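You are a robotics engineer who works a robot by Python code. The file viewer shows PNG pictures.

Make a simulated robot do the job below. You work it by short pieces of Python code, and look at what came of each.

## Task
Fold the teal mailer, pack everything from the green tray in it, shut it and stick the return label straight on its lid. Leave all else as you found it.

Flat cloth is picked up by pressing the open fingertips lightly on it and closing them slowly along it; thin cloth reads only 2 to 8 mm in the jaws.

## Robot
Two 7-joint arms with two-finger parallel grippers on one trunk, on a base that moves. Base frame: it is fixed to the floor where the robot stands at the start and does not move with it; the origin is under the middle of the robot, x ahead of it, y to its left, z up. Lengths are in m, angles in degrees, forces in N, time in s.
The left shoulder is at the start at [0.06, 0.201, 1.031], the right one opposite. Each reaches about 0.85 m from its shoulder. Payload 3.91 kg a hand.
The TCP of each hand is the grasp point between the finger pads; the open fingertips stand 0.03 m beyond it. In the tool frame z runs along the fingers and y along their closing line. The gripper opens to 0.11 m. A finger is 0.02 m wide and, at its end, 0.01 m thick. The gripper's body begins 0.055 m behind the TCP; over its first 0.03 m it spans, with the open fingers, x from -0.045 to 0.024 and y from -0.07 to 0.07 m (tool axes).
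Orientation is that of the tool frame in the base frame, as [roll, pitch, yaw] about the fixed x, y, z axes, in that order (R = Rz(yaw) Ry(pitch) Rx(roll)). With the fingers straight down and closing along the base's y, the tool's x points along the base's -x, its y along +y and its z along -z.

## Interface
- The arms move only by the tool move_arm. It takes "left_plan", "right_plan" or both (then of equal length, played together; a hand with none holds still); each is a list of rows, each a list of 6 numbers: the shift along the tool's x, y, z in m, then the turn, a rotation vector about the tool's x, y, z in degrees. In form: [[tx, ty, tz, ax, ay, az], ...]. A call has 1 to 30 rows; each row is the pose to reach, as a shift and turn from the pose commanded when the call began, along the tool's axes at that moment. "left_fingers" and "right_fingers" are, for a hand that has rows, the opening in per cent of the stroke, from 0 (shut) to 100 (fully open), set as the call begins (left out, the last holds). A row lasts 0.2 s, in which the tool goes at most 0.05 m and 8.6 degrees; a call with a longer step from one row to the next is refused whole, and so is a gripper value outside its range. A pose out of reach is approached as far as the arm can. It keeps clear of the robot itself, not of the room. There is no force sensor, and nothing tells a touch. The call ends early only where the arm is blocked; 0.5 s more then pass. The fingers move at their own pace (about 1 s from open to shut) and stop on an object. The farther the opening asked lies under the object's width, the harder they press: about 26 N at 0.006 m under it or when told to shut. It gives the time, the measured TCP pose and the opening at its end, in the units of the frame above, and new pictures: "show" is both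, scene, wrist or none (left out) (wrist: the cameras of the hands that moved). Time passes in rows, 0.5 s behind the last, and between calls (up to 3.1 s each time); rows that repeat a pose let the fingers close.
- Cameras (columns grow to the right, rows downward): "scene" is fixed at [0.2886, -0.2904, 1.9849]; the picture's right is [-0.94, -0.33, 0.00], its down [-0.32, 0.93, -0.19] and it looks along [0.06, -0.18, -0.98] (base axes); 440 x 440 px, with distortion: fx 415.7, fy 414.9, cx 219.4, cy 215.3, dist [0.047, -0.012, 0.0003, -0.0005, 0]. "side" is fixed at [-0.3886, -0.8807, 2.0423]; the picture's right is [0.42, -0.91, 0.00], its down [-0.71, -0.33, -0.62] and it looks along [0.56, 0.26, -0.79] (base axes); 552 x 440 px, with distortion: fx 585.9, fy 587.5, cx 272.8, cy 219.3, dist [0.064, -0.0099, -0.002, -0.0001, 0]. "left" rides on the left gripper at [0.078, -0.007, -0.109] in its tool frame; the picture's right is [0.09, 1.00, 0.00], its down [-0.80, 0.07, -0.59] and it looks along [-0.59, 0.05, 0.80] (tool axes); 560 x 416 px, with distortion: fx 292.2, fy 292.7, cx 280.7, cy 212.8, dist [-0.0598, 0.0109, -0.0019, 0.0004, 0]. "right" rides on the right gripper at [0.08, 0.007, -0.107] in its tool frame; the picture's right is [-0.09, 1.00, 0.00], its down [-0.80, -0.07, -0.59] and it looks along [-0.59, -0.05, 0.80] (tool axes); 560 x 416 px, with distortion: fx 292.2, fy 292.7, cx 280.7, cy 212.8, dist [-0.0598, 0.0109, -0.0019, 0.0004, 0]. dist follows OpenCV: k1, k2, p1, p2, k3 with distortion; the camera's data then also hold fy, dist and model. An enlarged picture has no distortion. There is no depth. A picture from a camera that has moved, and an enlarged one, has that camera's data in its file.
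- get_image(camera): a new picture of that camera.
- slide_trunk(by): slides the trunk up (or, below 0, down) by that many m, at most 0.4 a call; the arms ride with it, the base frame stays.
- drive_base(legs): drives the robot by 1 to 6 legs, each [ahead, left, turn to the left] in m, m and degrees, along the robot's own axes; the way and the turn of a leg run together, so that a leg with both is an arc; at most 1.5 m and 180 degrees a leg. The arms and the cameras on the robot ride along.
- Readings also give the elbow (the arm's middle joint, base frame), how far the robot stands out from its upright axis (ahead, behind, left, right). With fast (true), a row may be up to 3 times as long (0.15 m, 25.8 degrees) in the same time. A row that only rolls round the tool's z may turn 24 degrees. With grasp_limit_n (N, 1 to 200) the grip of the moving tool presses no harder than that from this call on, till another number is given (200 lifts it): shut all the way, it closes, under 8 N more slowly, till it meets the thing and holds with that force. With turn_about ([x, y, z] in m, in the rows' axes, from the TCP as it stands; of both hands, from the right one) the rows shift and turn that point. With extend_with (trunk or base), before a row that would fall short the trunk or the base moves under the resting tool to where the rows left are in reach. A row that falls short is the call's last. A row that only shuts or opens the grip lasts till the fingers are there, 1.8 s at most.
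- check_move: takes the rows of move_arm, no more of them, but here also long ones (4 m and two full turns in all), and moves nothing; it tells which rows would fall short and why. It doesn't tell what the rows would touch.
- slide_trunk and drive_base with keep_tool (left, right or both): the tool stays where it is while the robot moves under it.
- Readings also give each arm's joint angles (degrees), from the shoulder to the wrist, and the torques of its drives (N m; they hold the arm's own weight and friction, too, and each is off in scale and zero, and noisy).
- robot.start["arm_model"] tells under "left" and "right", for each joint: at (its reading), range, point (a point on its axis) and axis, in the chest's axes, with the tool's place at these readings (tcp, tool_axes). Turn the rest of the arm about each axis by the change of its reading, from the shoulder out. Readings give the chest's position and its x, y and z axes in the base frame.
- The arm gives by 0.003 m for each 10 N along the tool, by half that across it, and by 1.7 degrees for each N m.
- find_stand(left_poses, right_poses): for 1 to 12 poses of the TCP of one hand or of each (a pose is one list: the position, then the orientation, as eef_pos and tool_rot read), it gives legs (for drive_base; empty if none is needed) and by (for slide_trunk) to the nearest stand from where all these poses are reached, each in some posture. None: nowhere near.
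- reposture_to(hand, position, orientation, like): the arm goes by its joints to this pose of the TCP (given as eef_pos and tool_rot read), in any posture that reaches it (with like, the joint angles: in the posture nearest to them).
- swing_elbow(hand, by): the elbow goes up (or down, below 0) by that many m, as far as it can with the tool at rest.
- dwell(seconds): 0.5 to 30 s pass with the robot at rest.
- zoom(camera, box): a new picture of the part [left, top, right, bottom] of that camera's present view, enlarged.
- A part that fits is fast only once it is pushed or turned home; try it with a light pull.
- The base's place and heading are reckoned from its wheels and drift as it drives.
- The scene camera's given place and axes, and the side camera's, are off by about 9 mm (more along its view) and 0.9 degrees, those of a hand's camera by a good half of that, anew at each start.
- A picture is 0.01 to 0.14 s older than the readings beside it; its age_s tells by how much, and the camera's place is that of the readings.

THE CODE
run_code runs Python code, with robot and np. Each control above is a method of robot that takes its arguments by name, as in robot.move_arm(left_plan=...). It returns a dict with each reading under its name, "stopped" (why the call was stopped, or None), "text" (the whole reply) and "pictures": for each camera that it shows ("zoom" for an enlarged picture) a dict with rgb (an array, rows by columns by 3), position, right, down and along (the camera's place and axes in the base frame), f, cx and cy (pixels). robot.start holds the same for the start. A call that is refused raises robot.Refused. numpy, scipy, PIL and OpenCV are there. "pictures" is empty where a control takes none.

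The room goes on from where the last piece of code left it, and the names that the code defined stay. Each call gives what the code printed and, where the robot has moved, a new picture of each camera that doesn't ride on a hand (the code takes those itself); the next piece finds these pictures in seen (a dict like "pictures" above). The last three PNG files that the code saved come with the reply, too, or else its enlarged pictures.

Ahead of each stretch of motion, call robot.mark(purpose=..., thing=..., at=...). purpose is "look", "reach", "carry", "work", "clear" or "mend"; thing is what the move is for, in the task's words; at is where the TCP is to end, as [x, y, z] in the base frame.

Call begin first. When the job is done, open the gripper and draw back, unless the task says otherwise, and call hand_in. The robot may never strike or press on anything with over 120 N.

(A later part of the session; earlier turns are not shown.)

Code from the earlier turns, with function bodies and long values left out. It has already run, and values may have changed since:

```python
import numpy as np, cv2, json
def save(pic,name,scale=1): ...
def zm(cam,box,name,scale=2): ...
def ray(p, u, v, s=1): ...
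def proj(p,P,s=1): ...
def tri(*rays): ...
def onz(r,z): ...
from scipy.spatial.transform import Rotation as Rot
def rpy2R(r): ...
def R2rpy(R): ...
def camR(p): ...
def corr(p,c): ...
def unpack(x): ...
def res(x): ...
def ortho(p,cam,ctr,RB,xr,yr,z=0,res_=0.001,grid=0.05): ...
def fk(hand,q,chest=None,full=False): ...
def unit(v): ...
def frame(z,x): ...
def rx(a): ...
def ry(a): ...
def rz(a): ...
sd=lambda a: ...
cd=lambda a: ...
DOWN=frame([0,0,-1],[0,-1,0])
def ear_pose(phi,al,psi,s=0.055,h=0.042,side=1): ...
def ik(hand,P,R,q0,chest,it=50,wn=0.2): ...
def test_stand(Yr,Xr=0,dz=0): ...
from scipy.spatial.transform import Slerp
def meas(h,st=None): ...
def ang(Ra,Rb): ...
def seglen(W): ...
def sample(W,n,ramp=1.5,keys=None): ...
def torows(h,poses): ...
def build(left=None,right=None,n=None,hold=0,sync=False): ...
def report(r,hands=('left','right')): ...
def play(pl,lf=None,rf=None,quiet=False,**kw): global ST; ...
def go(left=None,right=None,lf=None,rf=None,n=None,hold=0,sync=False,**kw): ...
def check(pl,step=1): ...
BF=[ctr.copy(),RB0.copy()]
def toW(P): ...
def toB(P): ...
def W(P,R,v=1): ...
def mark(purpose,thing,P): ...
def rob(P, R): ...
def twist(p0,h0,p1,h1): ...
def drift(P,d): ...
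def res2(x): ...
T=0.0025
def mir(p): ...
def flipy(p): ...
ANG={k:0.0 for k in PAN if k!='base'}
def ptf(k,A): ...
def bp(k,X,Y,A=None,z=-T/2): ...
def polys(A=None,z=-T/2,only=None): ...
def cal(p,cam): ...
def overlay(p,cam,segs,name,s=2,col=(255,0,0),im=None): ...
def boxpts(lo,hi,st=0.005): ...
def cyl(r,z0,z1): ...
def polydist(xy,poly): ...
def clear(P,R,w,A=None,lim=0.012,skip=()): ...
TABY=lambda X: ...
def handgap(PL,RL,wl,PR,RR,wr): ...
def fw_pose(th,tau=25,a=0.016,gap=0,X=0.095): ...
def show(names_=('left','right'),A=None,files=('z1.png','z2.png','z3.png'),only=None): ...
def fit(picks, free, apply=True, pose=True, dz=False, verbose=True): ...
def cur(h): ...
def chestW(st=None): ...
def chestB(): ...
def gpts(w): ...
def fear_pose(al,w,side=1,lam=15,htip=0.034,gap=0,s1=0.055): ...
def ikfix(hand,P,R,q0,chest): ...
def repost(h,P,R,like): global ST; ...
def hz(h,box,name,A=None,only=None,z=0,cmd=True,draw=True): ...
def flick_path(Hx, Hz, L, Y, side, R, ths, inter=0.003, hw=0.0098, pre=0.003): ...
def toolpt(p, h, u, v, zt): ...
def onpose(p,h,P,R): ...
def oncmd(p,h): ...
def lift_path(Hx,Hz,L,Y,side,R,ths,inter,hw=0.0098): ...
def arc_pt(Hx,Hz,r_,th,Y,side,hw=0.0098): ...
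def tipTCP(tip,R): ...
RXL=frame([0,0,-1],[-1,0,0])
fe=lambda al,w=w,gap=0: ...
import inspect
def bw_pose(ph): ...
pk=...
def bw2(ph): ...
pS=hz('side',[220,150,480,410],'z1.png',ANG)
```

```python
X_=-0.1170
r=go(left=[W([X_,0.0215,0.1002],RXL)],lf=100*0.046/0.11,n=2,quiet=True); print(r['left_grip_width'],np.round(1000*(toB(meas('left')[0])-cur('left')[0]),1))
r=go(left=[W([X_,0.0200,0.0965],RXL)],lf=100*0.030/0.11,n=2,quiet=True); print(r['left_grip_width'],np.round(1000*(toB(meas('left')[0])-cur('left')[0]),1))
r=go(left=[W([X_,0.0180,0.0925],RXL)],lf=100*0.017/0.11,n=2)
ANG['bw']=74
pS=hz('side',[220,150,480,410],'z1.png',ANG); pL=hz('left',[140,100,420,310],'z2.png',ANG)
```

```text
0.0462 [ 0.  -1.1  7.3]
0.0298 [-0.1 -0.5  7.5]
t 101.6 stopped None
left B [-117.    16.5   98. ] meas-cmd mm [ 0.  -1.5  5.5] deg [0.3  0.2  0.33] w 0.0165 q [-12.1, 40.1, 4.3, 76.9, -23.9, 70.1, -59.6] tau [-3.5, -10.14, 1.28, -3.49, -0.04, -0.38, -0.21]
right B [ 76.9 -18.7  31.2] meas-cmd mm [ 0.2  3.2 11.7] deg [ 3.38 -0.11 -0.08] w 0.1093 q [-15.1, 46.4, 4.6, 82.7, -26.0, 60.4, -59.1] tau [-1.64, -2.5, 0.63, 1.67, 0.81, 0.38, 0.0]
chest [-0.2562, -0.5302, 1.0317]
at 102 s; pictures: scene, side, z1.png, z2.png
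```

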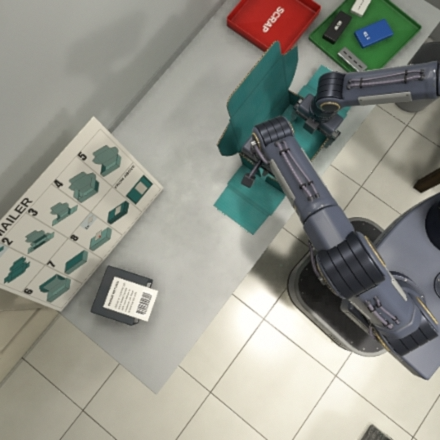

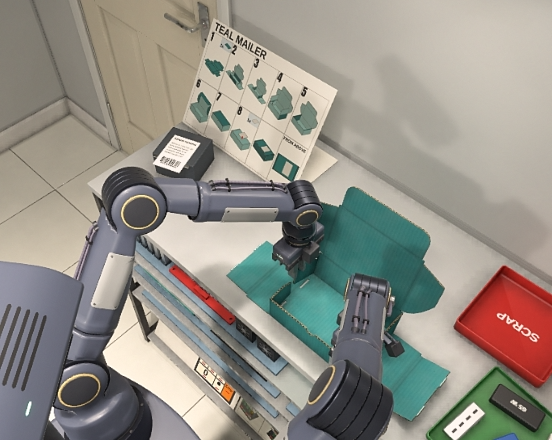

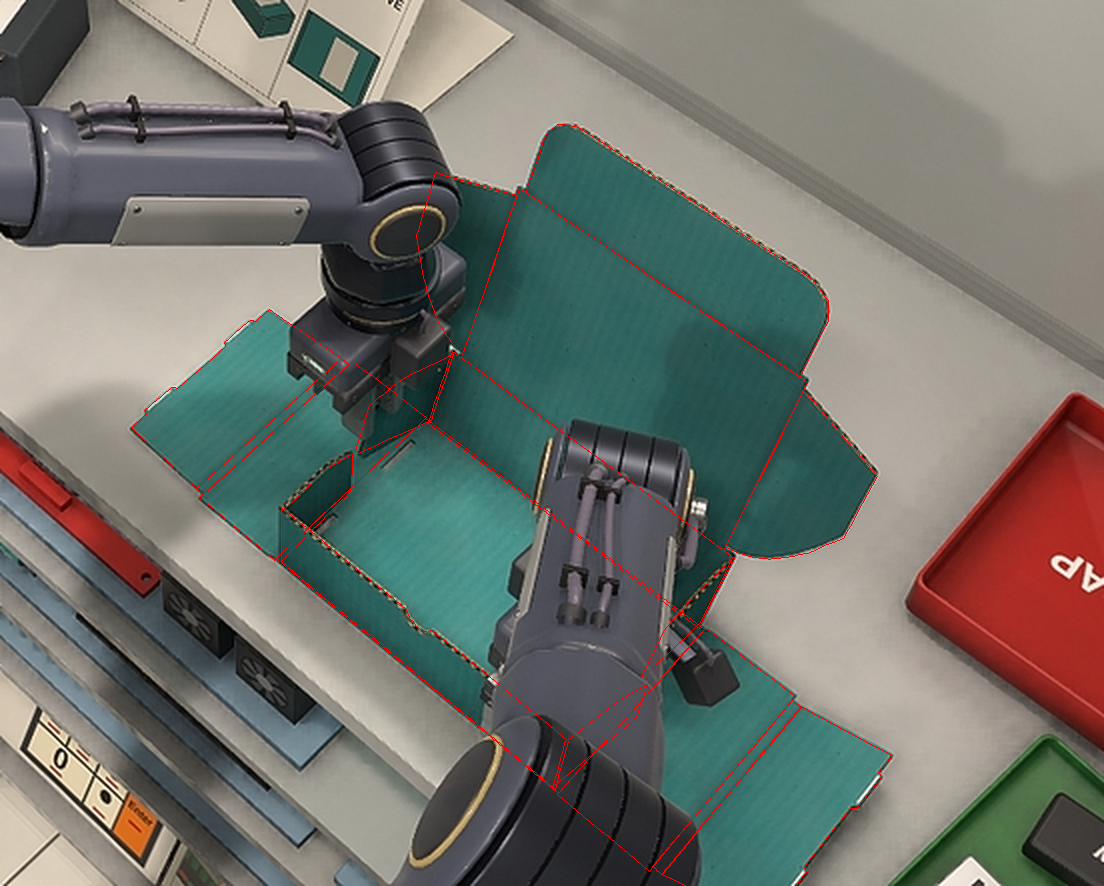

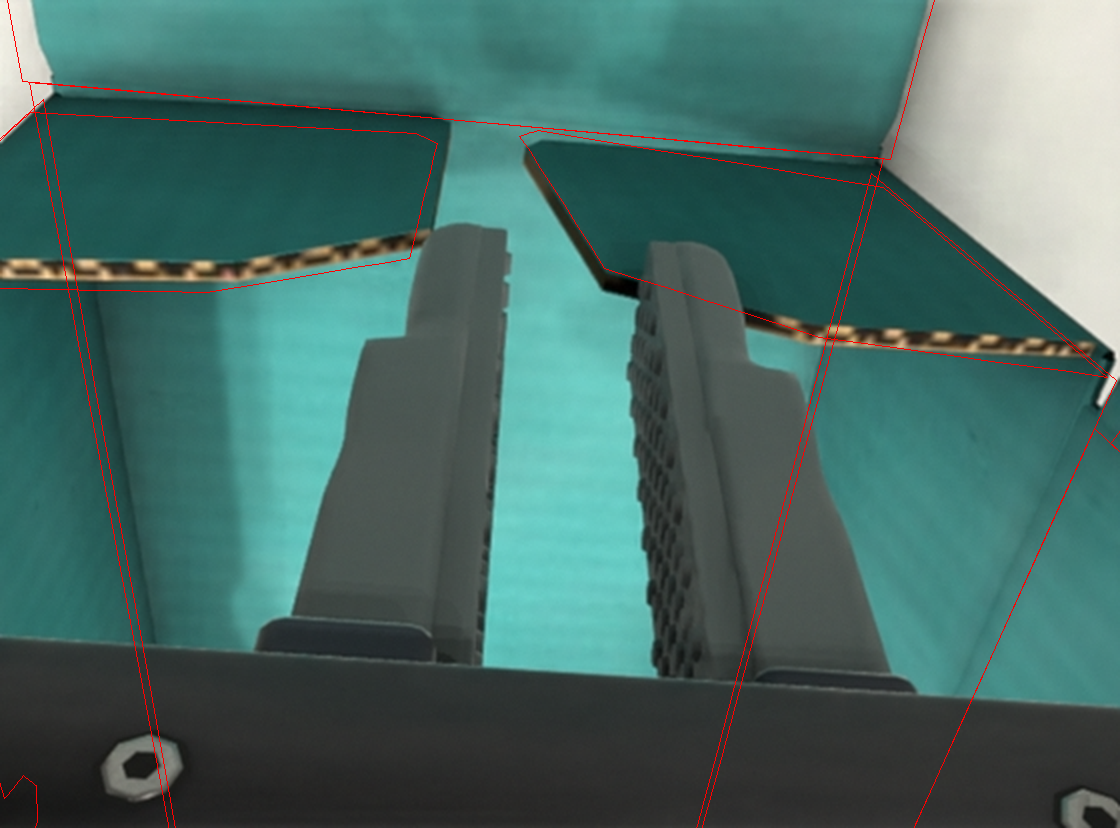

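```python
r=go(left=[W([X_,0.0123,0.0890],RXL,0.15),W([X_,0.0072,0.0853],RXL,0.15),W([X_,0.0005,0.0785],RXL,0.12)])
ANG['bw']=90; ANG['eBL']=83
pS=hz('side',[220,150,480,410],'z1.png',ANG); pL=hz('left',[140,100,420,310],'z2.png',ANG); pR=hz('right',[0,0,560,416],'z3.png',ANG)
```

```text
t 103.1 stopped None
left B [-116.8   -0.1   86.5] meas-cmd mm [ 0.2 -0.6  8. ] deg [0.6  0.1  0.23] w 0.0147 q [-12.2, 38.6, 4.1, 82.2, -24.3, 66.5, -58.1] tau [-2.34, -7.57, 0.71, -1.01, 0.03, 0.18, -0.18]
right B [ 76.9 -18.7  31.2] meas-cmd mm [ 0.2  3.2 11.7] deg [ 3.28 -0.11 -0.08] w 0.1093 q [-15.1, 46.4, 4.6, 82.7, -26.0, 60.4, -59.1] tau [-1.61, -2.04, 0.62, 1.36, 0.76, 0.46, -0.01]
chest [-0.2561, -0.5303, 1.0318]
at 103 s; pictures: scene, side, z1.png, z2.png, z3.png
```

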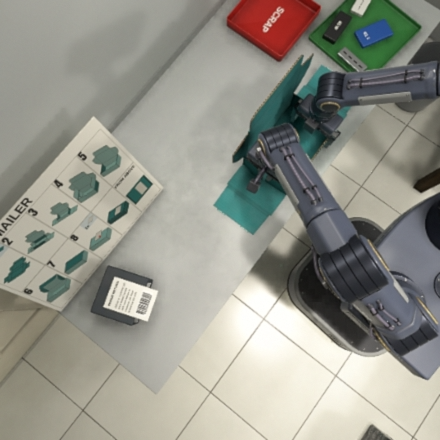

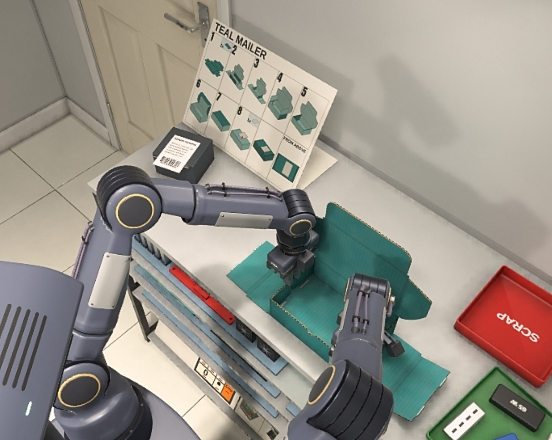

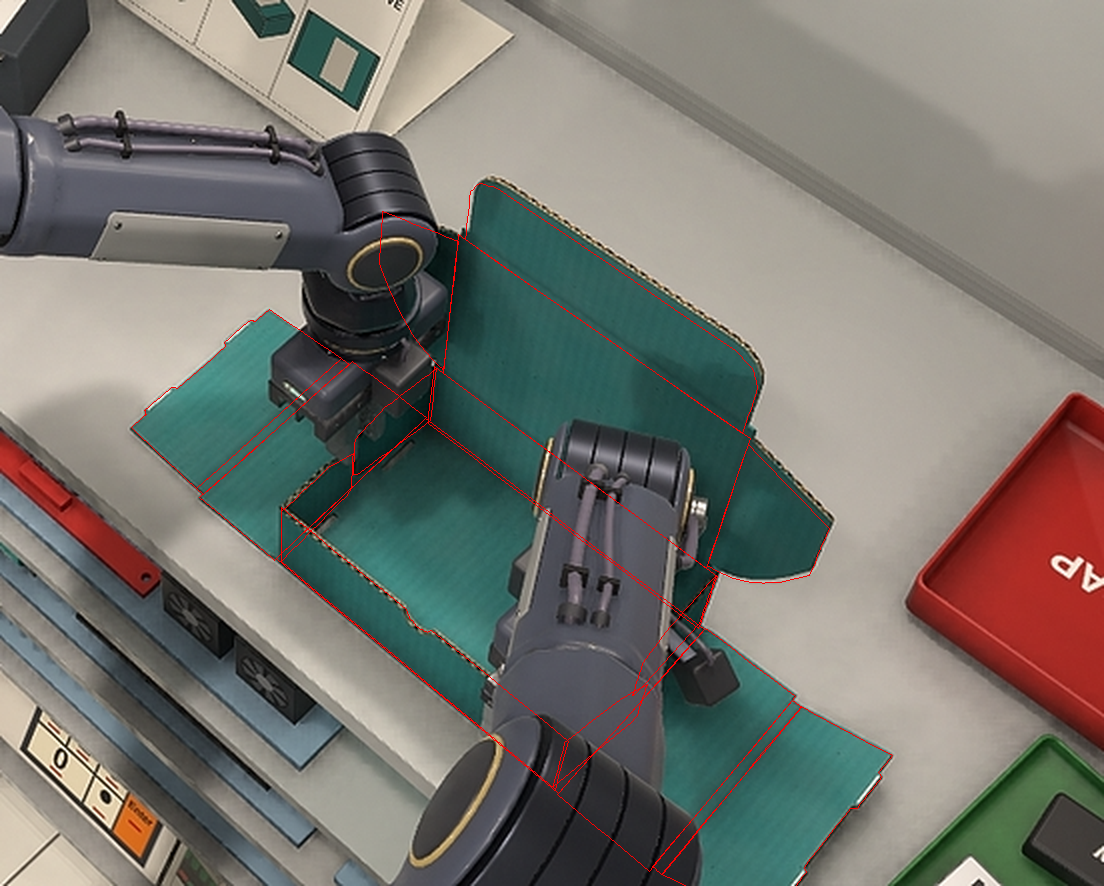

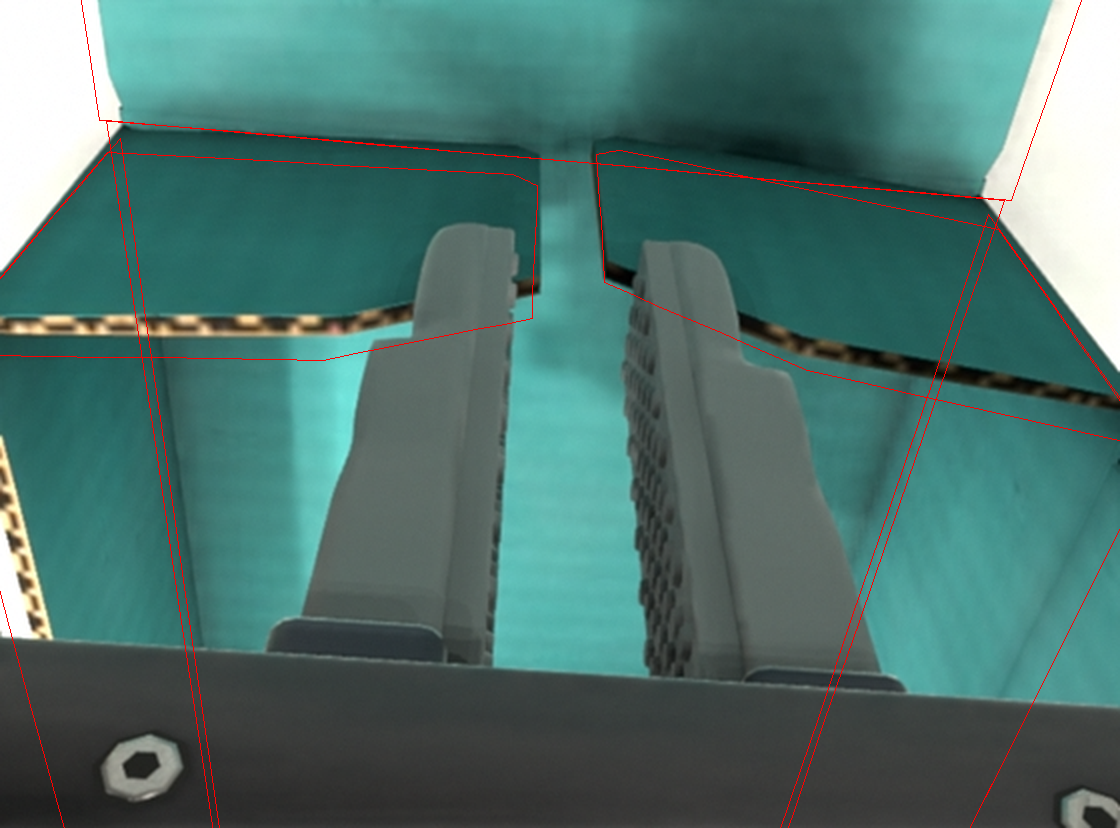

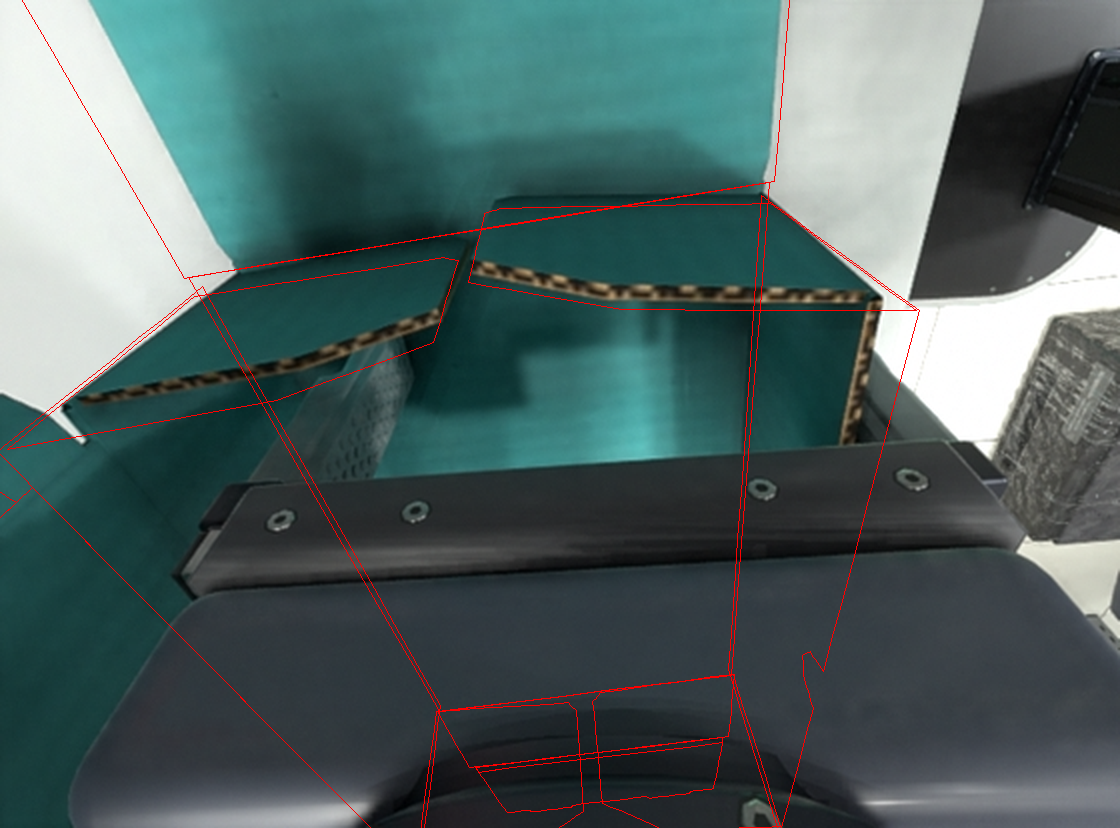

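```python
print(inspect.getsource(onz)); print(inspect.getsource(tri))
q=cal(pS,'side')
for uv in [(1047,737),(893,886)]: print(np.round(toB(onz(q,uv[0],uv[1],BF[0][2]+0.02,2)),4))
from scipy.optimize import fsolve
KC=1.9
def gth(th,mx): m=max(th,mx); return np.radians(th-0.62*max(0,m-28))
def chain(a,s,i):
    h0=np.array([0.1163,-T/2]); h1=h0+0.0682*np.array([cd(a),sd(a)]); h2=h1+0.0068*np.array([cd(a+s),sd(a+s)]); p=a+s+i
    return h0,h1,h2,np.array([cd(p),sd(p)]),np.array([sd(p),-cd(p)])
cr=lambda a,b:a[0]*b[1]-a[1]*b[0]
def solve_side(a,r_,psi=None,delta=None,mx=(47,47),x0=(30,30,1.5)):
    def f(x):
        s,i,F=x; h0,h1,h2,d,n=chain(a,s,i); c=h2+r_*d+T/2*n; ps=psi if psi is not None else a+s+i+90-delta
        Fv=F*np.array([cd(ps),sd(ps)])
        return [cr(c-h0,Fv)-KC*0.151*gth(a,0)-0.006*cd(a),cr(c-h1,Fv)-KC*0.144*gth(s,mx[0]),cr(c-h2,Fv)-KC*0.144*gth(i,mx[1])]
    s,i,F=fsolve(f,x0); h0,h1,h2,d,n=chain(a,s,i); c=h2+r_*d+T/2*n; ps=psi if psi is not None else a+s+i+90-delta
    Fv=F*np.array([cd(ps),sd(ps)])
    return dict(a=a,s=s,i=i,p=a+s+i,F=Fv,c=c,n=n,psi=ps,M=cr(c-np.array([-0.1163,-T]),Fv))
for mx in ((47,47),(0,66)):
  for a,r_,psi,de in [(0.5,.0661,160,None),(4,.0661,160,None),(8,.0661,160,None),(14,.0661,160,None),(20,.053,None,3),(28,.052,None,10),(36,.051,None,15),(45,.05,None,19),(57,.049,None,23),(70,.048,None,26),(80,.0475,None,28),(90,.047,None,29)]:
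    o=solve_side(a,r_,psi,de,mx); print(a,'s %.0f i %.0f p %.0f psi %.0f M %.2f'%(o['s'],o['i'],o['p'],o['psi'],o['M']),np.round(o['F'],1),np.round(o['c']*1000,1))
```

```text
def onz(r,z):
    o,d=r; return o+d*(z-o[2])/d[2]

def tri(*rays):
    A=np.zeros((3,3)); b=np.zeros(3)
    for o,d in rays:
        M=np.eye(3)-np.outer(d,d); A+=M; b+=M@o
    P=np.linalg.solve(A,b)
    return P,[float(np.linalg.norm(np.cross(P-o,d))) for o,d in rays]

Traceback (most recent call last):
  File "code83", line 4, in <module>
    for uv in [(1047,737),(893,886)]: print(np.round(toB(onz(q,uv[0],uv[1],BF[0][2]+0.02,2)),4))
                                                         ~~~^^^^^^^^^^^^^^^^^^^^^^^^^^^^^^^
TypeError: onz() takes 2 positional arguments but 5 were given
at 103 s; pictures: none, as the robot has not moved
```

```python
q=cal(pS,'side')
for uv in [(1047,737),(893,886)]: print(np.round(toB(onz(ray(q,uv[0],uv[1],2),BF[0][2]+0.02)),4))
from scipy.optimize import fsolve
KC=1.9
def gth(th,mx): m=max(th,mx); return np.radians(th-0.62*max(0,m-28))
def chain(a,s,i):
    h0=np.array([0.1163,-T/2]); h1=h0+0.0682*np.array([cd(a),sd(a)]); h2=h1+0.0068*np.array([cd(a+s),sd(a+s)]); p=a+s+i
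    return h0,h1,h2,np.array([cd(p),sd(p)]),np.array([sd(p),-cd(p)])
cr=lambda a,b:a[0]*b[1]-a[1]*b[0]
def solve_side(a,r_,psi=None,delta=None,mx=(47,47),x0=(30,30,1.5)):
    def f(x):
        s,i,F=x; h0,h1,h2,d,n=chain(a,s,i); c=h2+r_*d+T/2*n; ps=psi if psi is not None else a+s+i+90-delta
        Fv=F*np.array([cd(ps),sd(ps)])
        return [cr(c-h0,Fv)-KC*0.151*gth(a,0)-0.006*cd(a),cr(c-h1,Fv)-KC*0.144*gth(s,mx[0]),cr(c-h2,Fv)-KC*0.144*gth(i,mx[1])]
    s,i,F=fsolve(f,x0); h0,h1,h2,d,n=chain(a,s,i); c=h2+r_*d+T/2*n; ps=psi if psi is not None else a+s+i+90-delta
    Fv=F*np.array([cd(ps),sd(ps)])
    return dict(a=a,s=s,i=i,p=a+s+i,F=Fv,c=c,n=n,psi=ps,M=cr(c-np.array([-0.1163,-T]),Fv))
for mx in ((47,47),(0,66)):
  for a,r_,psi,de in [(0.5,.0661,160,None),(4,.0661,160,None),(8,.0661,160,None),(14,.0661,160,None),(20,.053,None,3),(28,.052,None,10),(36,.051,None,15),(45,.05,None,19),(57,.049,None,23),(70,.048,None,26),(80,.0475,None,28),(90,.047,None,29)]:
    o=solve_side(a,r_,psi,de,mx); print(a,'s %.0f i %.0f p %.0f psi %.0f M %.2f'%(o['s'],o['i'],o['p'],o['psi'],o['M']),np.round(o['F'],1),np.round(o['c']*1000,1))
```

```text
[0.312  0.1461 0.02  ]
[0.2941 0.0048 0.02  ]
0.5 s 13 i 13 p 26 psi 160 M 0.02 [-0.1  0. ] [250.9  29.2]
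4 s 15 i 15 p 35 psi 160 M 0.05 [-0.3  0.1] [245.8  42.3]
8 s 18 i 18 p 44 psi 160 M 0.08 [-0.5  0.2] [238.4  56.2]
14 s 22 i 21 p 57 psi 160 M 0.13 [-0.7  0.2] [224.7  74.2]
20 s 24 i 23 p 66 psi 153 M 0.21 [-0.9  0.4] [207.6  74.9]
28 s 28 i 27 p 83 psi 163 M 0.24 [-1.3  0.4] [187.9  87.9]
36 s 29 i 27 p 93 psi 168 M 0.24 [-1.5  0.3] [173.1  96. ]
45 s 31 i 28 p 104 psi 175 M 0.21 [-1.7  0.1] [155.3 102.4]
57 s 32 i 30 p 119 psi 186 M 0.15 [-1.9 -0.2] [130.6 106.1]
70 s 35 i 32 p 136 psi 200 M 0.05 [-2.  -0.8] [104.1 103.5]
80 s 37 i 33 p 150 psi 212 M -0.05 [-2.  -1.3] [84.8 97.1]
90 s 39 i 35 p 164 psi 225 M -0.18 [-1.9 -1.9] [67.2 86.4]
0.5 s 1 i 25 p 26 psi 160 M 0.02 [-0.1  0. ] [251.1  27.8]
4 s 4 i 27 p 35 psi 160 M 0.05 [-0.3  0.1] [246.2  41. ]
8 s 6 i 30 p 44 psi 160 M 0.09 [-0.5  0.2] [238.9  54.9]
14 s 10 i 33 p 57 psi 160 M 0.13 [-0.7  0.2] [225.4  73. ]
20 s 12 i 34 p 66 psi 153 M 0.21 [-0.9  0.4] [208.5  73.8]
28 s 17 i 38 p 83 psi 163 M 0.24 [-1.3  0.4] [189.  87.]
36 s 18 i 39 p 93 psi 168 M 0.24 [-1.5  0.3] [174.4  95.3]
45 s 19 i 40 p 104 psi 175 M 0.21 [-1.7  0.1] [156.6 101.9]
57 s 21 i 42 p 119 psi 186 M 0.15 [-1.9 -0.2] [132.  105.9]
70 s 23 i 43 p 136 psi 200 M 0.05 [-2.  -0.8] [105.5 103.7]
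80 s 45 i 54 p 179 psi 241 M -0.45 [-1.6 -3. ] [76.7 73.5]
90 s 39 i 51 p 180 psi 241 M -0.39 [-1.5 -2.8] [65.  73.4]
at 103 s; pictures: none, as the robot has not moved
```

```python
PR,RR3=cur('right'); RRl=rx(3.2)@RR3
def side_tcp(C,t,w,sg=1):
    R=ry(sg*t)@DOWN
    return np.array([sg*C[0],0,C[1]])-R@np.array([0,sg*(w/2+0.0065),0.0265]),R
def side_C(a,r_,psi,de,t,mx=(30,55)):
    o=solve_side(a,r_,psi,de,mx); c=o['c']+o['F']*[0.0007,0.0004]
    if psi is not None: return c-0.0135*np.array([cd(90-t),sd(90-t)])-0.0035*np.array([cd(180-t),sd(180-t)])
    return c+0.0035*o['n']
TAB=[(0.3,.0661,160,None,20),(4,.0661,160,None,20),(8,.0661,160,None,20),(14,.0661,160,None,20),(20,.0661,160,None,20),(28,.0525,None,10,16),(36,.0515,None,15,10),(44,.0505,None,19,4),(51,.0495,None,21,0),(63,.0485,None,25,0),(72,.048,None,27,0),(82,.0475,None,29,0),(90,.047,None,30,0)]
for row in TAB:
    C=side_C(*row); P,R=side_tcp(C,row[4],0 if row[0]<60 else 0.05); o=solve_side(*row[:4],(30,55))
    print(row[0],np.round(C*1000,1),np.round(P*1000,1),round(o['p']),{k:float(v) for k,v in clear(P,R,0 if row[0]<60 else 0.05,dict(ANG,oR=o['a'],sR=o['s'],iR=o['i']),0.012).items()})
rw=[W(PR+[0,-0.004,0.014],RRl,0.2),W(PR+[0.002,-0.005,0.088],RRl,0.6)]
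mark('clear','teal mailer: front wall',rw[-1][0])
r=go(left=[W([-0.095,-0.0005,0.0785],RXL,0.2)],right=rw,lf=100*0.0225/0.11)
ANG.update(eBL=105,eFL=110)
pS=hz('side',[240,190,440,390],'z1.png',ANG); pL=hz('left',[140,100,420,310],'z2.png',ANG)
```

```text
0.3 [252.3   7.3] [267.5   0.   29.9] 20 {('fp', 'table'): 4.3, ('fp', 'iR'): 0.2, ('fm', 'table'): 0.8, ('fm', 'iR'): 10.0}
4 [248.   21.5] [263.2   0.   44.2] 29 {('fp', 'iR'): 0.6, ('fm', 'iR'): 9.8}
8 [241.5  36. ] [256.7   0.   58.7] 38 {('fp', 'iR'): 0.4, ('fm', 'iR'): 9.7}
14 [228.9  55.4] [244.1   0.   78. ] 52 {('fp', 'iR'): 0.0, ('fm', 'iR'): 9.6}
20 [213.8  71.3] [229.    0.   93.9] 64 {('fp', 'iR'): 0.0, ('fm', 'iR'): 9.4}
28 [197.8  85.6] [211.4   0.  109.3] 76 {('fp', 'iR'): 0.0, ('fm', 'iR'): 9.0}
36 [183.1  95.5] [194.1   0.  120.5] 86 {('fp', 'iR'): 0.0, ('fm', 'iR'): 8.7}
44 [167.2 103.1] [175.5   0.  129. ] 96 {('fp', 'iR'): 0.0, ('fm', 'iR'): 8.3}
51 [152.5 107.4] [159.    0.  133.9] 104 {('fp', 'iR'): 0.0, ('fm', 'iR'): 7.8}
63 [126.9 110.8] [158.4   0.  137.3] 119 {('fp', 'iR'): 0.0}
72 [107.5 109.6] [139.    0.  136.1] 131 {('fp', 'iR'): 0.0}
82 [ 86.9 104.4] [118.4   0.  130.9] 144 {('fp', 'iR'): 0.0}
90 [71.6 97.2] [103.1   0.  123.7] 154 {('fp', 'iR'): 0.0}
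t 105.5 stopped None
left B [-94.1   0.1  85.2] meas-cmd mm [0.9 0.6 6.7] deg [ 0.3  -0.1   0.23] w 0.0213 q [-14.3, 40.1, 4.6, 80.9, -24.0, 67.1, -55.7] tau [-2.11, -8.86, 0.48, -1.48, -0.19, 0.34, -0.24]
right B [ 77.5 -24.3 107.9] meas-cmd mm [-1.2  2.7  0.4] deg [-0.2   0.21 -0.28] w 0.1095 q [-17.1, 39.6, 6.4, 79.5, -23.8, 70.8, -60.2] tau [-5.11, -14.82, 2.64, -5.04, -0.03, -0.11, 0.07]
chest [-0.2552, -0.5311, 1.0299]
at 106 s; pictures: scene, side, z1.png, z2.png
```

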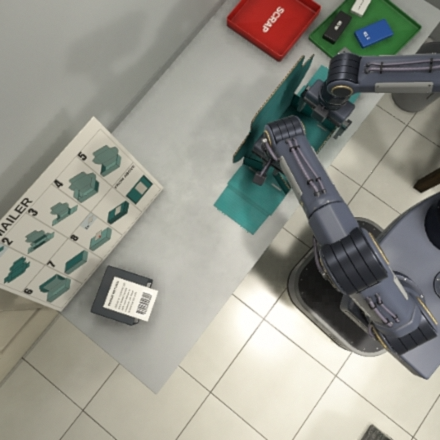

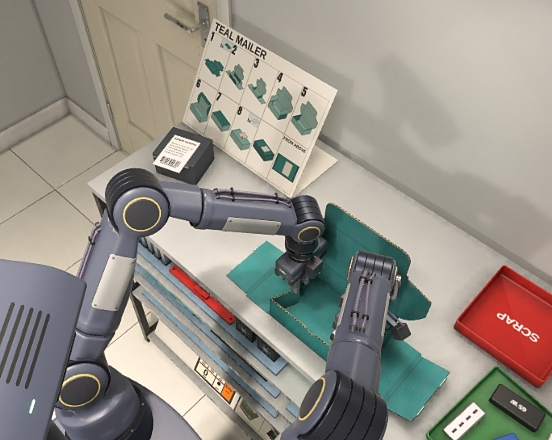

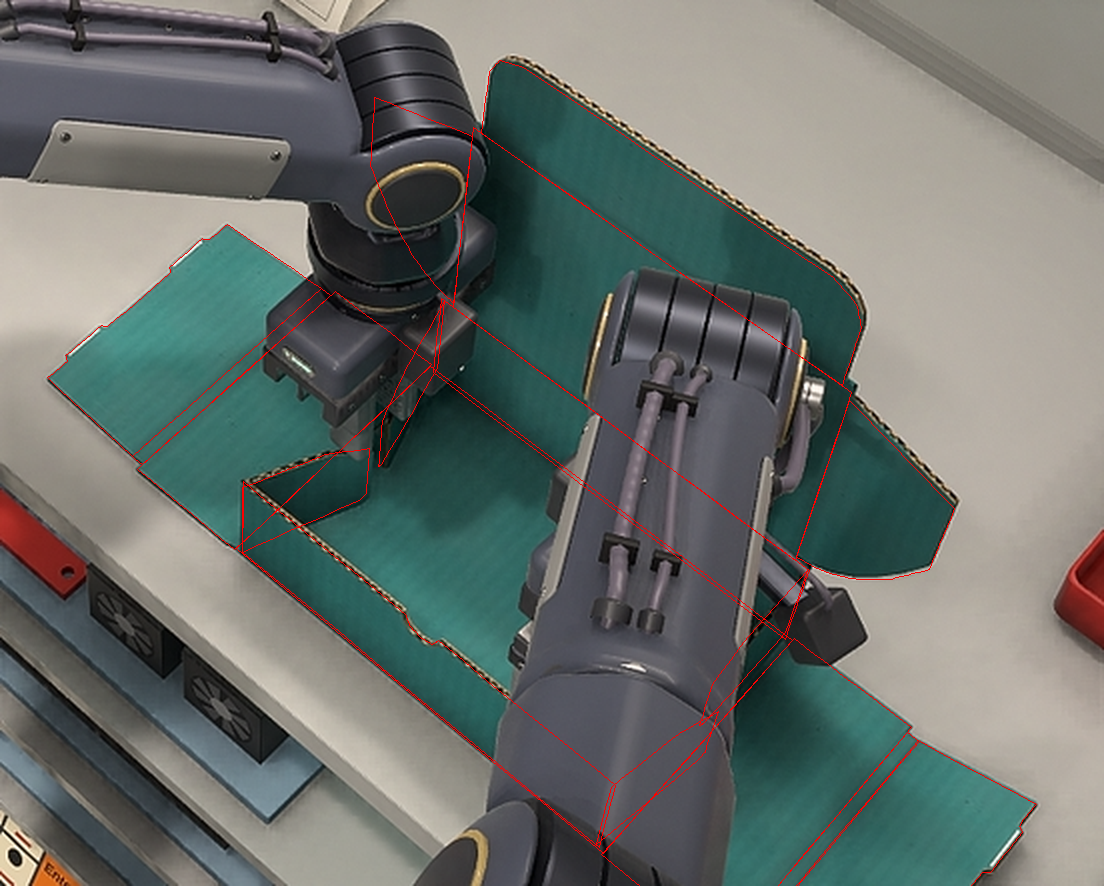

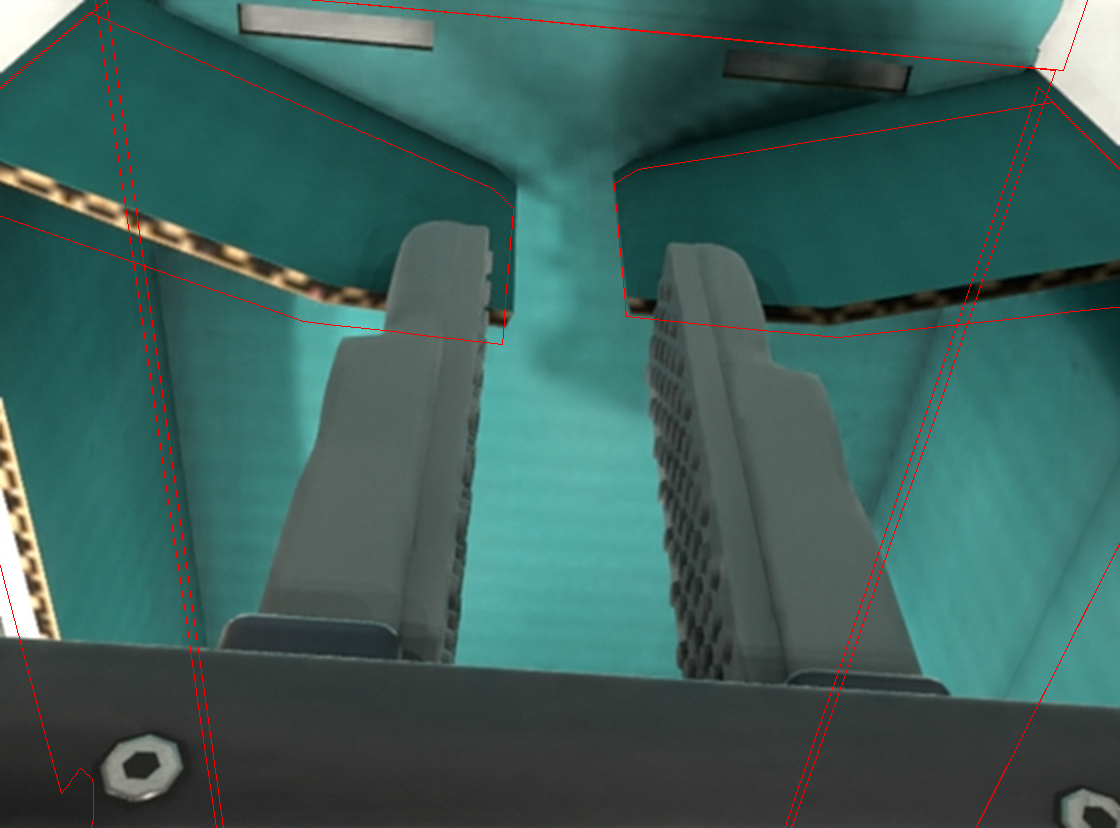

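```python
def geoC(a,b,r_,lead=(0,0)):
    s_=0.42*b; h0,h1,h2,d,n=chain(a,s_,b-s_); return h2+r_*d+(T/2+0.0035)*n+np.array(lead)
def side_path(sg):
    rows=[]
    for a in (0.3,4,8,14,20): rows.append(side_tcp(side_C(a,.0661,165,None,15)+[0,0.001],15,0,sg))
    for a,b,r_,t in [(28,52,.053,12),(36,55,.052,8),(44,57,.051,4),(51,58,.050,0)]: rows.append(side_tcp(geoC(a,b,r_,(-0.001,0)),t,0,sg))
    return rows
SP=side_path(1)
for P,R in SP: print(np.round(P*1000,1))
P0,R0=SP[0]; nf=np.array([cd(15),0,-sd(15)])
Ppre=P0+0.005*nf*[1,0,0]-0.024*R0[:,2]
PR,RR=cur('right')
Rm=Slerp([0,1],Rot.from_matrix([RR,R0]))([0.55]).as_matrix()[0]
rw=[W([0.2,-0.022,0.112],Rm),W(Ppre,R0)]
pl=build(right=rw)
for P,R in pl['right']: print(np.round(toB(P)*1000),{k:float(v) for k,v in clear(toB(P),BF[1].T@R,0.0,ANG,0.015).items()})
r=check(pl)
```

```text
[266.6   0.   32.2]
[262.1   0.   46.7]
[255.4   0.   61.4]
[242.5   0.   80.8]
[227.    0.   96.7]
[205.7   0.  111.9]
[187.9   0.  122.1]
[170.2   0.  129.4]
[154.7   0.  133.7]
[ 85. -27. 108.] {}
[101. -26. 108.] {}
[118. -25. 109.] {}
[136. -25. 110.] {}
[154. -24. 110.] {}
[171. -23. 111.] {}
[189. -22. 112.] {}
[205. -21. 108.] {}
[219. -17.  98.] {}
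[233. -13.  88.] {}
[247.  -9.  78.] {}
[260.  -5.  68.] {('fp', 'iR'): 12.1, ('fm', 'iR'): 12.0}
[273.  -1.  59.] {('fp', 'iR'): 6.9, ('fm', 'iR'): 13.9}
[278.  -0.  55.] {('fp', 'iR'): 9.2}
every row is in reach
at 106 s; pictures: scene, side
```

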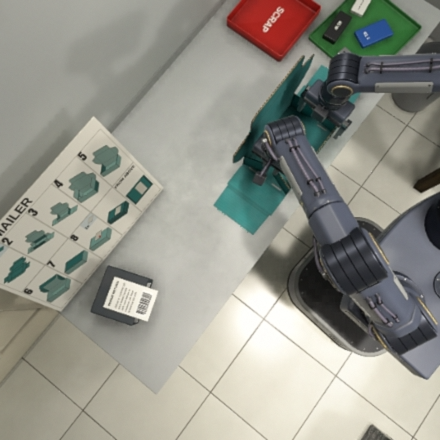

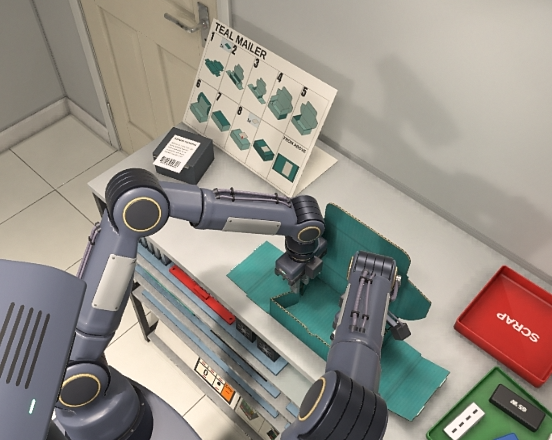

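```python
Rm=Slerp([0,1],Rot.from_matrix([RR,R0]))([0.5,0.82]).as_matrix()
rw=[W([0.19,-0.022,0.112],Rm[0]),W([0.268,-0.006,0.088],Rm[1]),W(Ppre,R0)]
mark('reach','teal mailer: right side wall',toW(P0))
r=go(right=rw,rf=0)
pS=hz('side',[300,260,480,440],'z1.png',ANG); pR=hz('right',[0,0,560,416],'z2.png',ANG); pC=hz('scene',[255,40,390,175],'z3.png',ANG)
```

```text
t 109.3 stopped None
left B [-93.2  -0.9  84.7] meas-cmd mm [ 1.8 -0.4  6.2] deg [ 0.3  -0.1   0.13] w 0.0213 q [-14.3, 40.1, 4.6, 81.0, -24.0, 67.0, -55.7] tau [-2.02, -9.01, 0.28, -1.68, -0.3, 0.47, -0.24]
right B [278.2  -0.5  54.6] meas-cmd mm [ 0.5 -0.5 -0.8] deg [-0.    0.1   0.03] w 0.0 q [3.7, 40.8, -8.9, 71.5, 0.6, 68.4, -15.6] tau [-5.86, -16.12, 1.87, -5.69, 0.23, 0.15, 0.05]
chest [-0.2542, -0.53, 1.0312]
at 109 s; pictures: scene, side, z1.png, z2.png, z3.png
```

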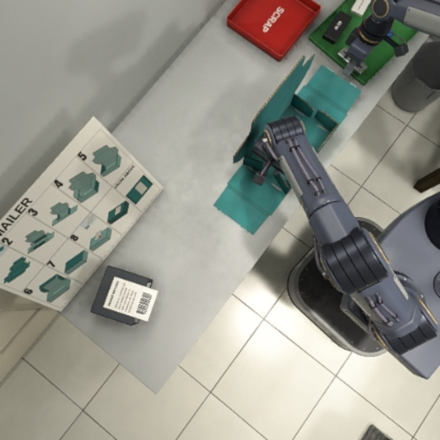

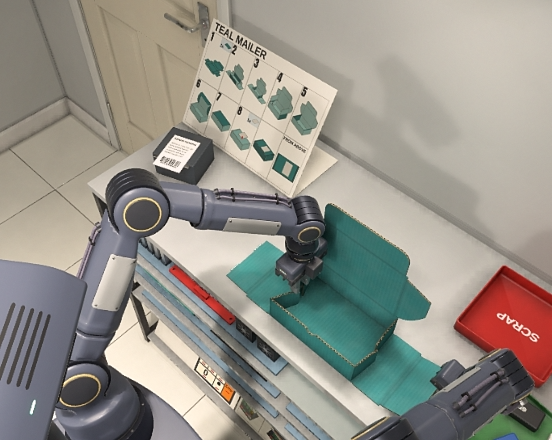

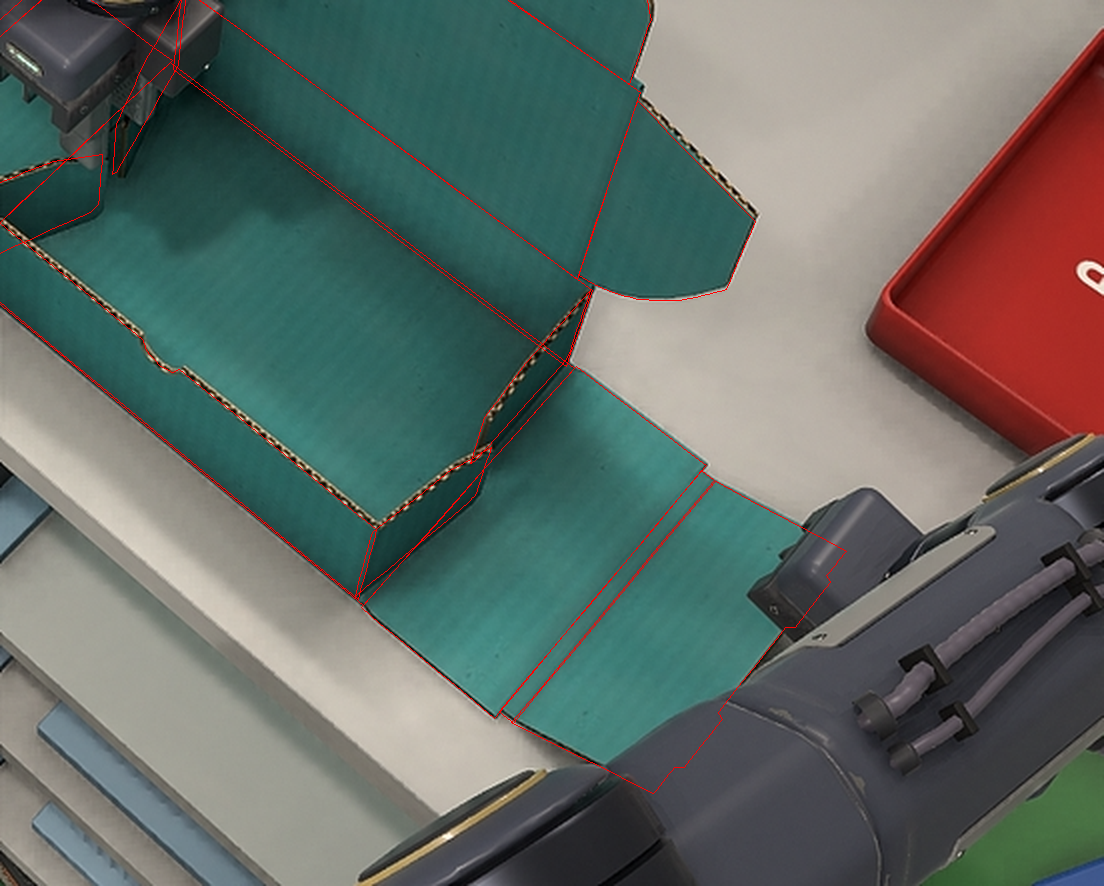

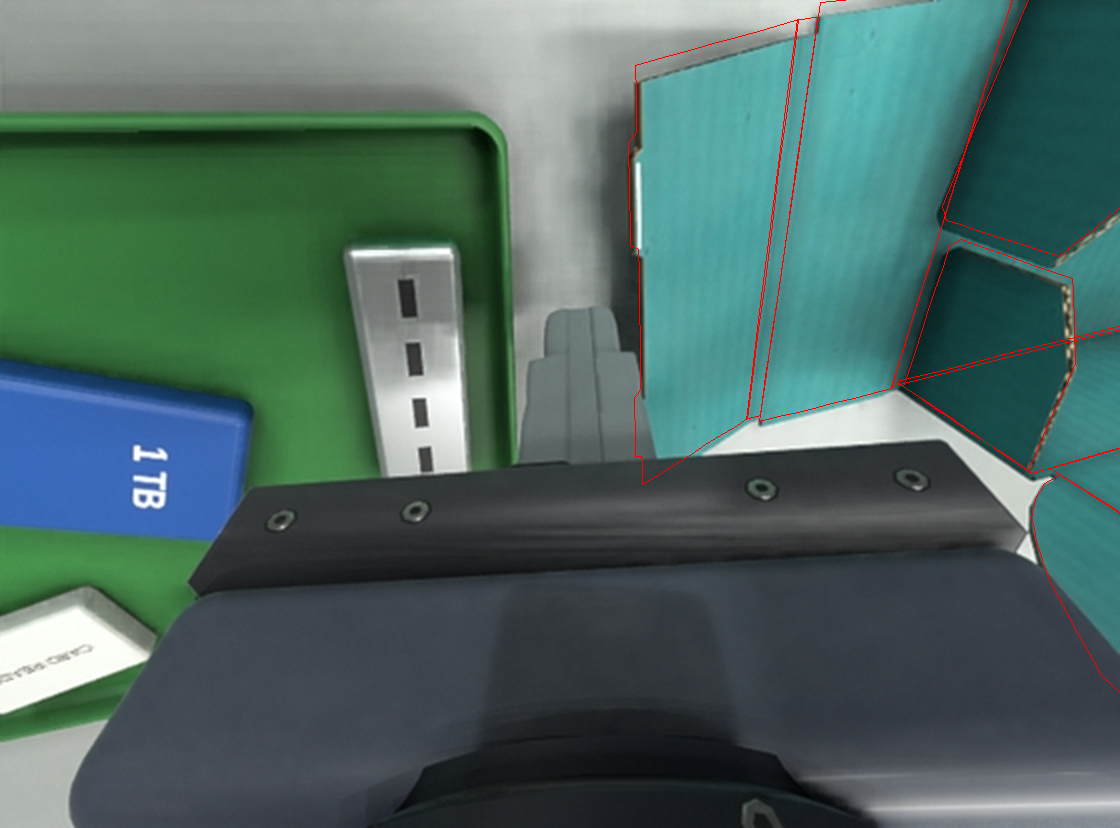

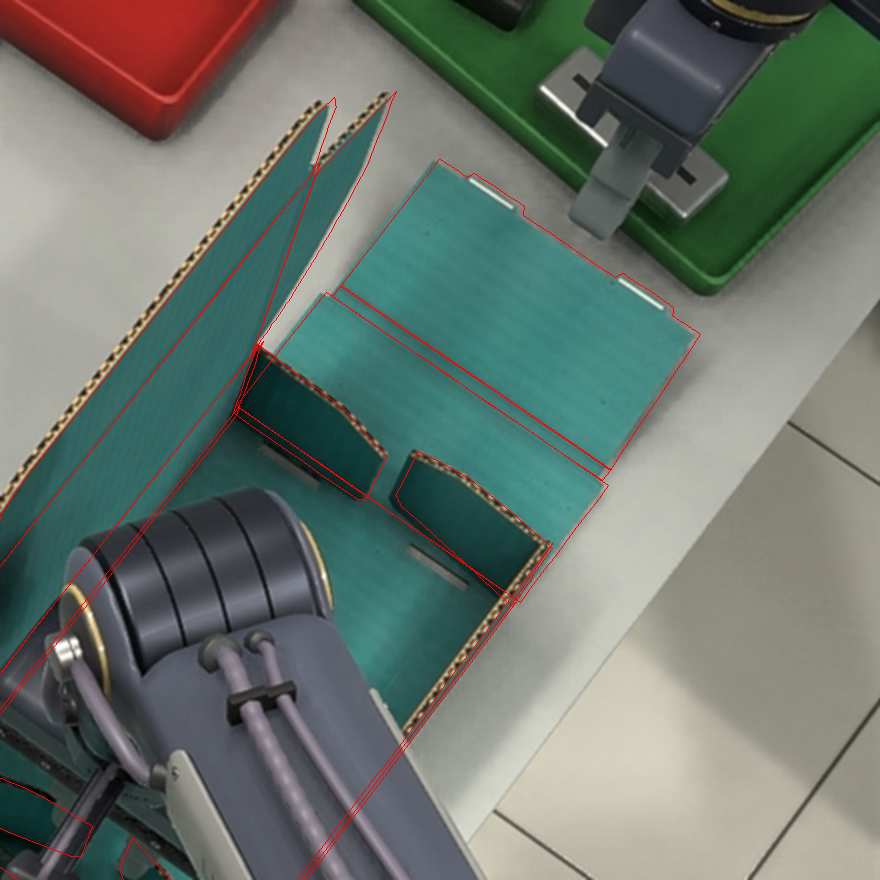

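```python
pk=[('right',pR,640,82,'iR',257.4,-68.3,0),('right',pR,761,424,'oR',184.5,75.5,0),('right',pR,1066,286,'eBR',183,124.5,-T/2),('right',pR,1057,262,'eFR',183,-124.5,-T/2),
('scene',pC,437,162,'iR',257.4,68.3,0),('scene',pC,697,336,'iR',257.4,-68.3,0),('scene',pC,325,293,'oR',184.5,75.5,0),('scene',pC,605,487,'oR',184.5,-75.5,0),('scene',pC,384,454,'eBR',183,124.5,-T/2),('scene',pC,413,453,'eFR',183,-124.5,-T/2),('scene',pC,546,543,'fw',113,-142.2,-T/2),
('side',pS,706,465,'oR',184.5,75.5,0),('side',pS,497,716,'oR',184.5,-75.5,0),('side',pS,377,524,'fw',113,-142.2,-T/2),('side',pS,489,447,'eFR',183,-124.5,-T/2),('side',pS,489,415,'eBR',183,124.5,-T/2),('side',pS,757,215,'dR',164,260,0)]
s=fit(pk,['iR','eBR','eFR','fw','bw'],apply=False)
```

```text
shift mm [-1.1  1.4 -0. ] yaw -0.03 {'iR': np.float64(23.6), 'eBR': np.float64(89.6), 'eFR': np.float64(83.2), 'fw': np.float64(91.2), 'bw': np.float64(89.6)} res mm [2.7 0.2 1.3 0.6 1.2 0.5 1.2 0.5 0.9 0.7 1.4 1.4 1.5 0.7 1.8 0.3 0.2]
at 109 s; pictures: none, as the robot has not moved
```

```python
BF[0]=BF[0]+BF[1]@np.array([-0.0008,0.001,0]); ANG.update(fw=90.5,bw=89.5,eFR=83,eBR=89.6)
PL,RL=cur('left')
rw=[W(P0+[0.004,0,0.001],R0,0.35),W(P0,R0,0.2)]+[W(P,R,0.3 if i<2 else 0.4) for i,(P,R) in enumerate(SP[1:])]
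mark('work','teal mailer: right side wall',rw[-1][0])
r=go(right=rw,left=[W(PL+[0,-0.0012,0.0004],RL)])
ANG.update(oR=51,sR=24,iR=34)
pS=hz('side',[300,260,480,440],'z1.png',ANG); pR=hz('right',[0,0,560,416],'z2.png',ANG); pC=hz('scene',[255,40,390,175],'z3.png',ANG)
```

```text
t 112.8 stopped None
left B [-92.1  -1.8  85.2] meas-cmd mm [2.1 0.9 6.3] deg [ 0.4  -0.1   0.33] w 0.0213 q [-14.3, 40.0, 4.6, 81.2, -24.0, 66.9, -55.7] tau [-2.24, -9.18, 0.53, -1.01, -0.14, 0.63, -0.23]
right B [154.   -1.2 135.9] meas-cmd mm [-0.7 -1.2  2.3] deg [-0.1  -0.2   0.03] w 0.0 q [-21.1, 38.7, -12.8, 71.6, -12.4, 74.7, 9.3] tau [-5.48, -13.03, 1.98, -5.29, 0.3, -0.08, 0.05]
chest [-0.2541, -0.5296, 1.0312]
at 113 s; pictures: scene, side, z1.png, z2.png, z3.png
```

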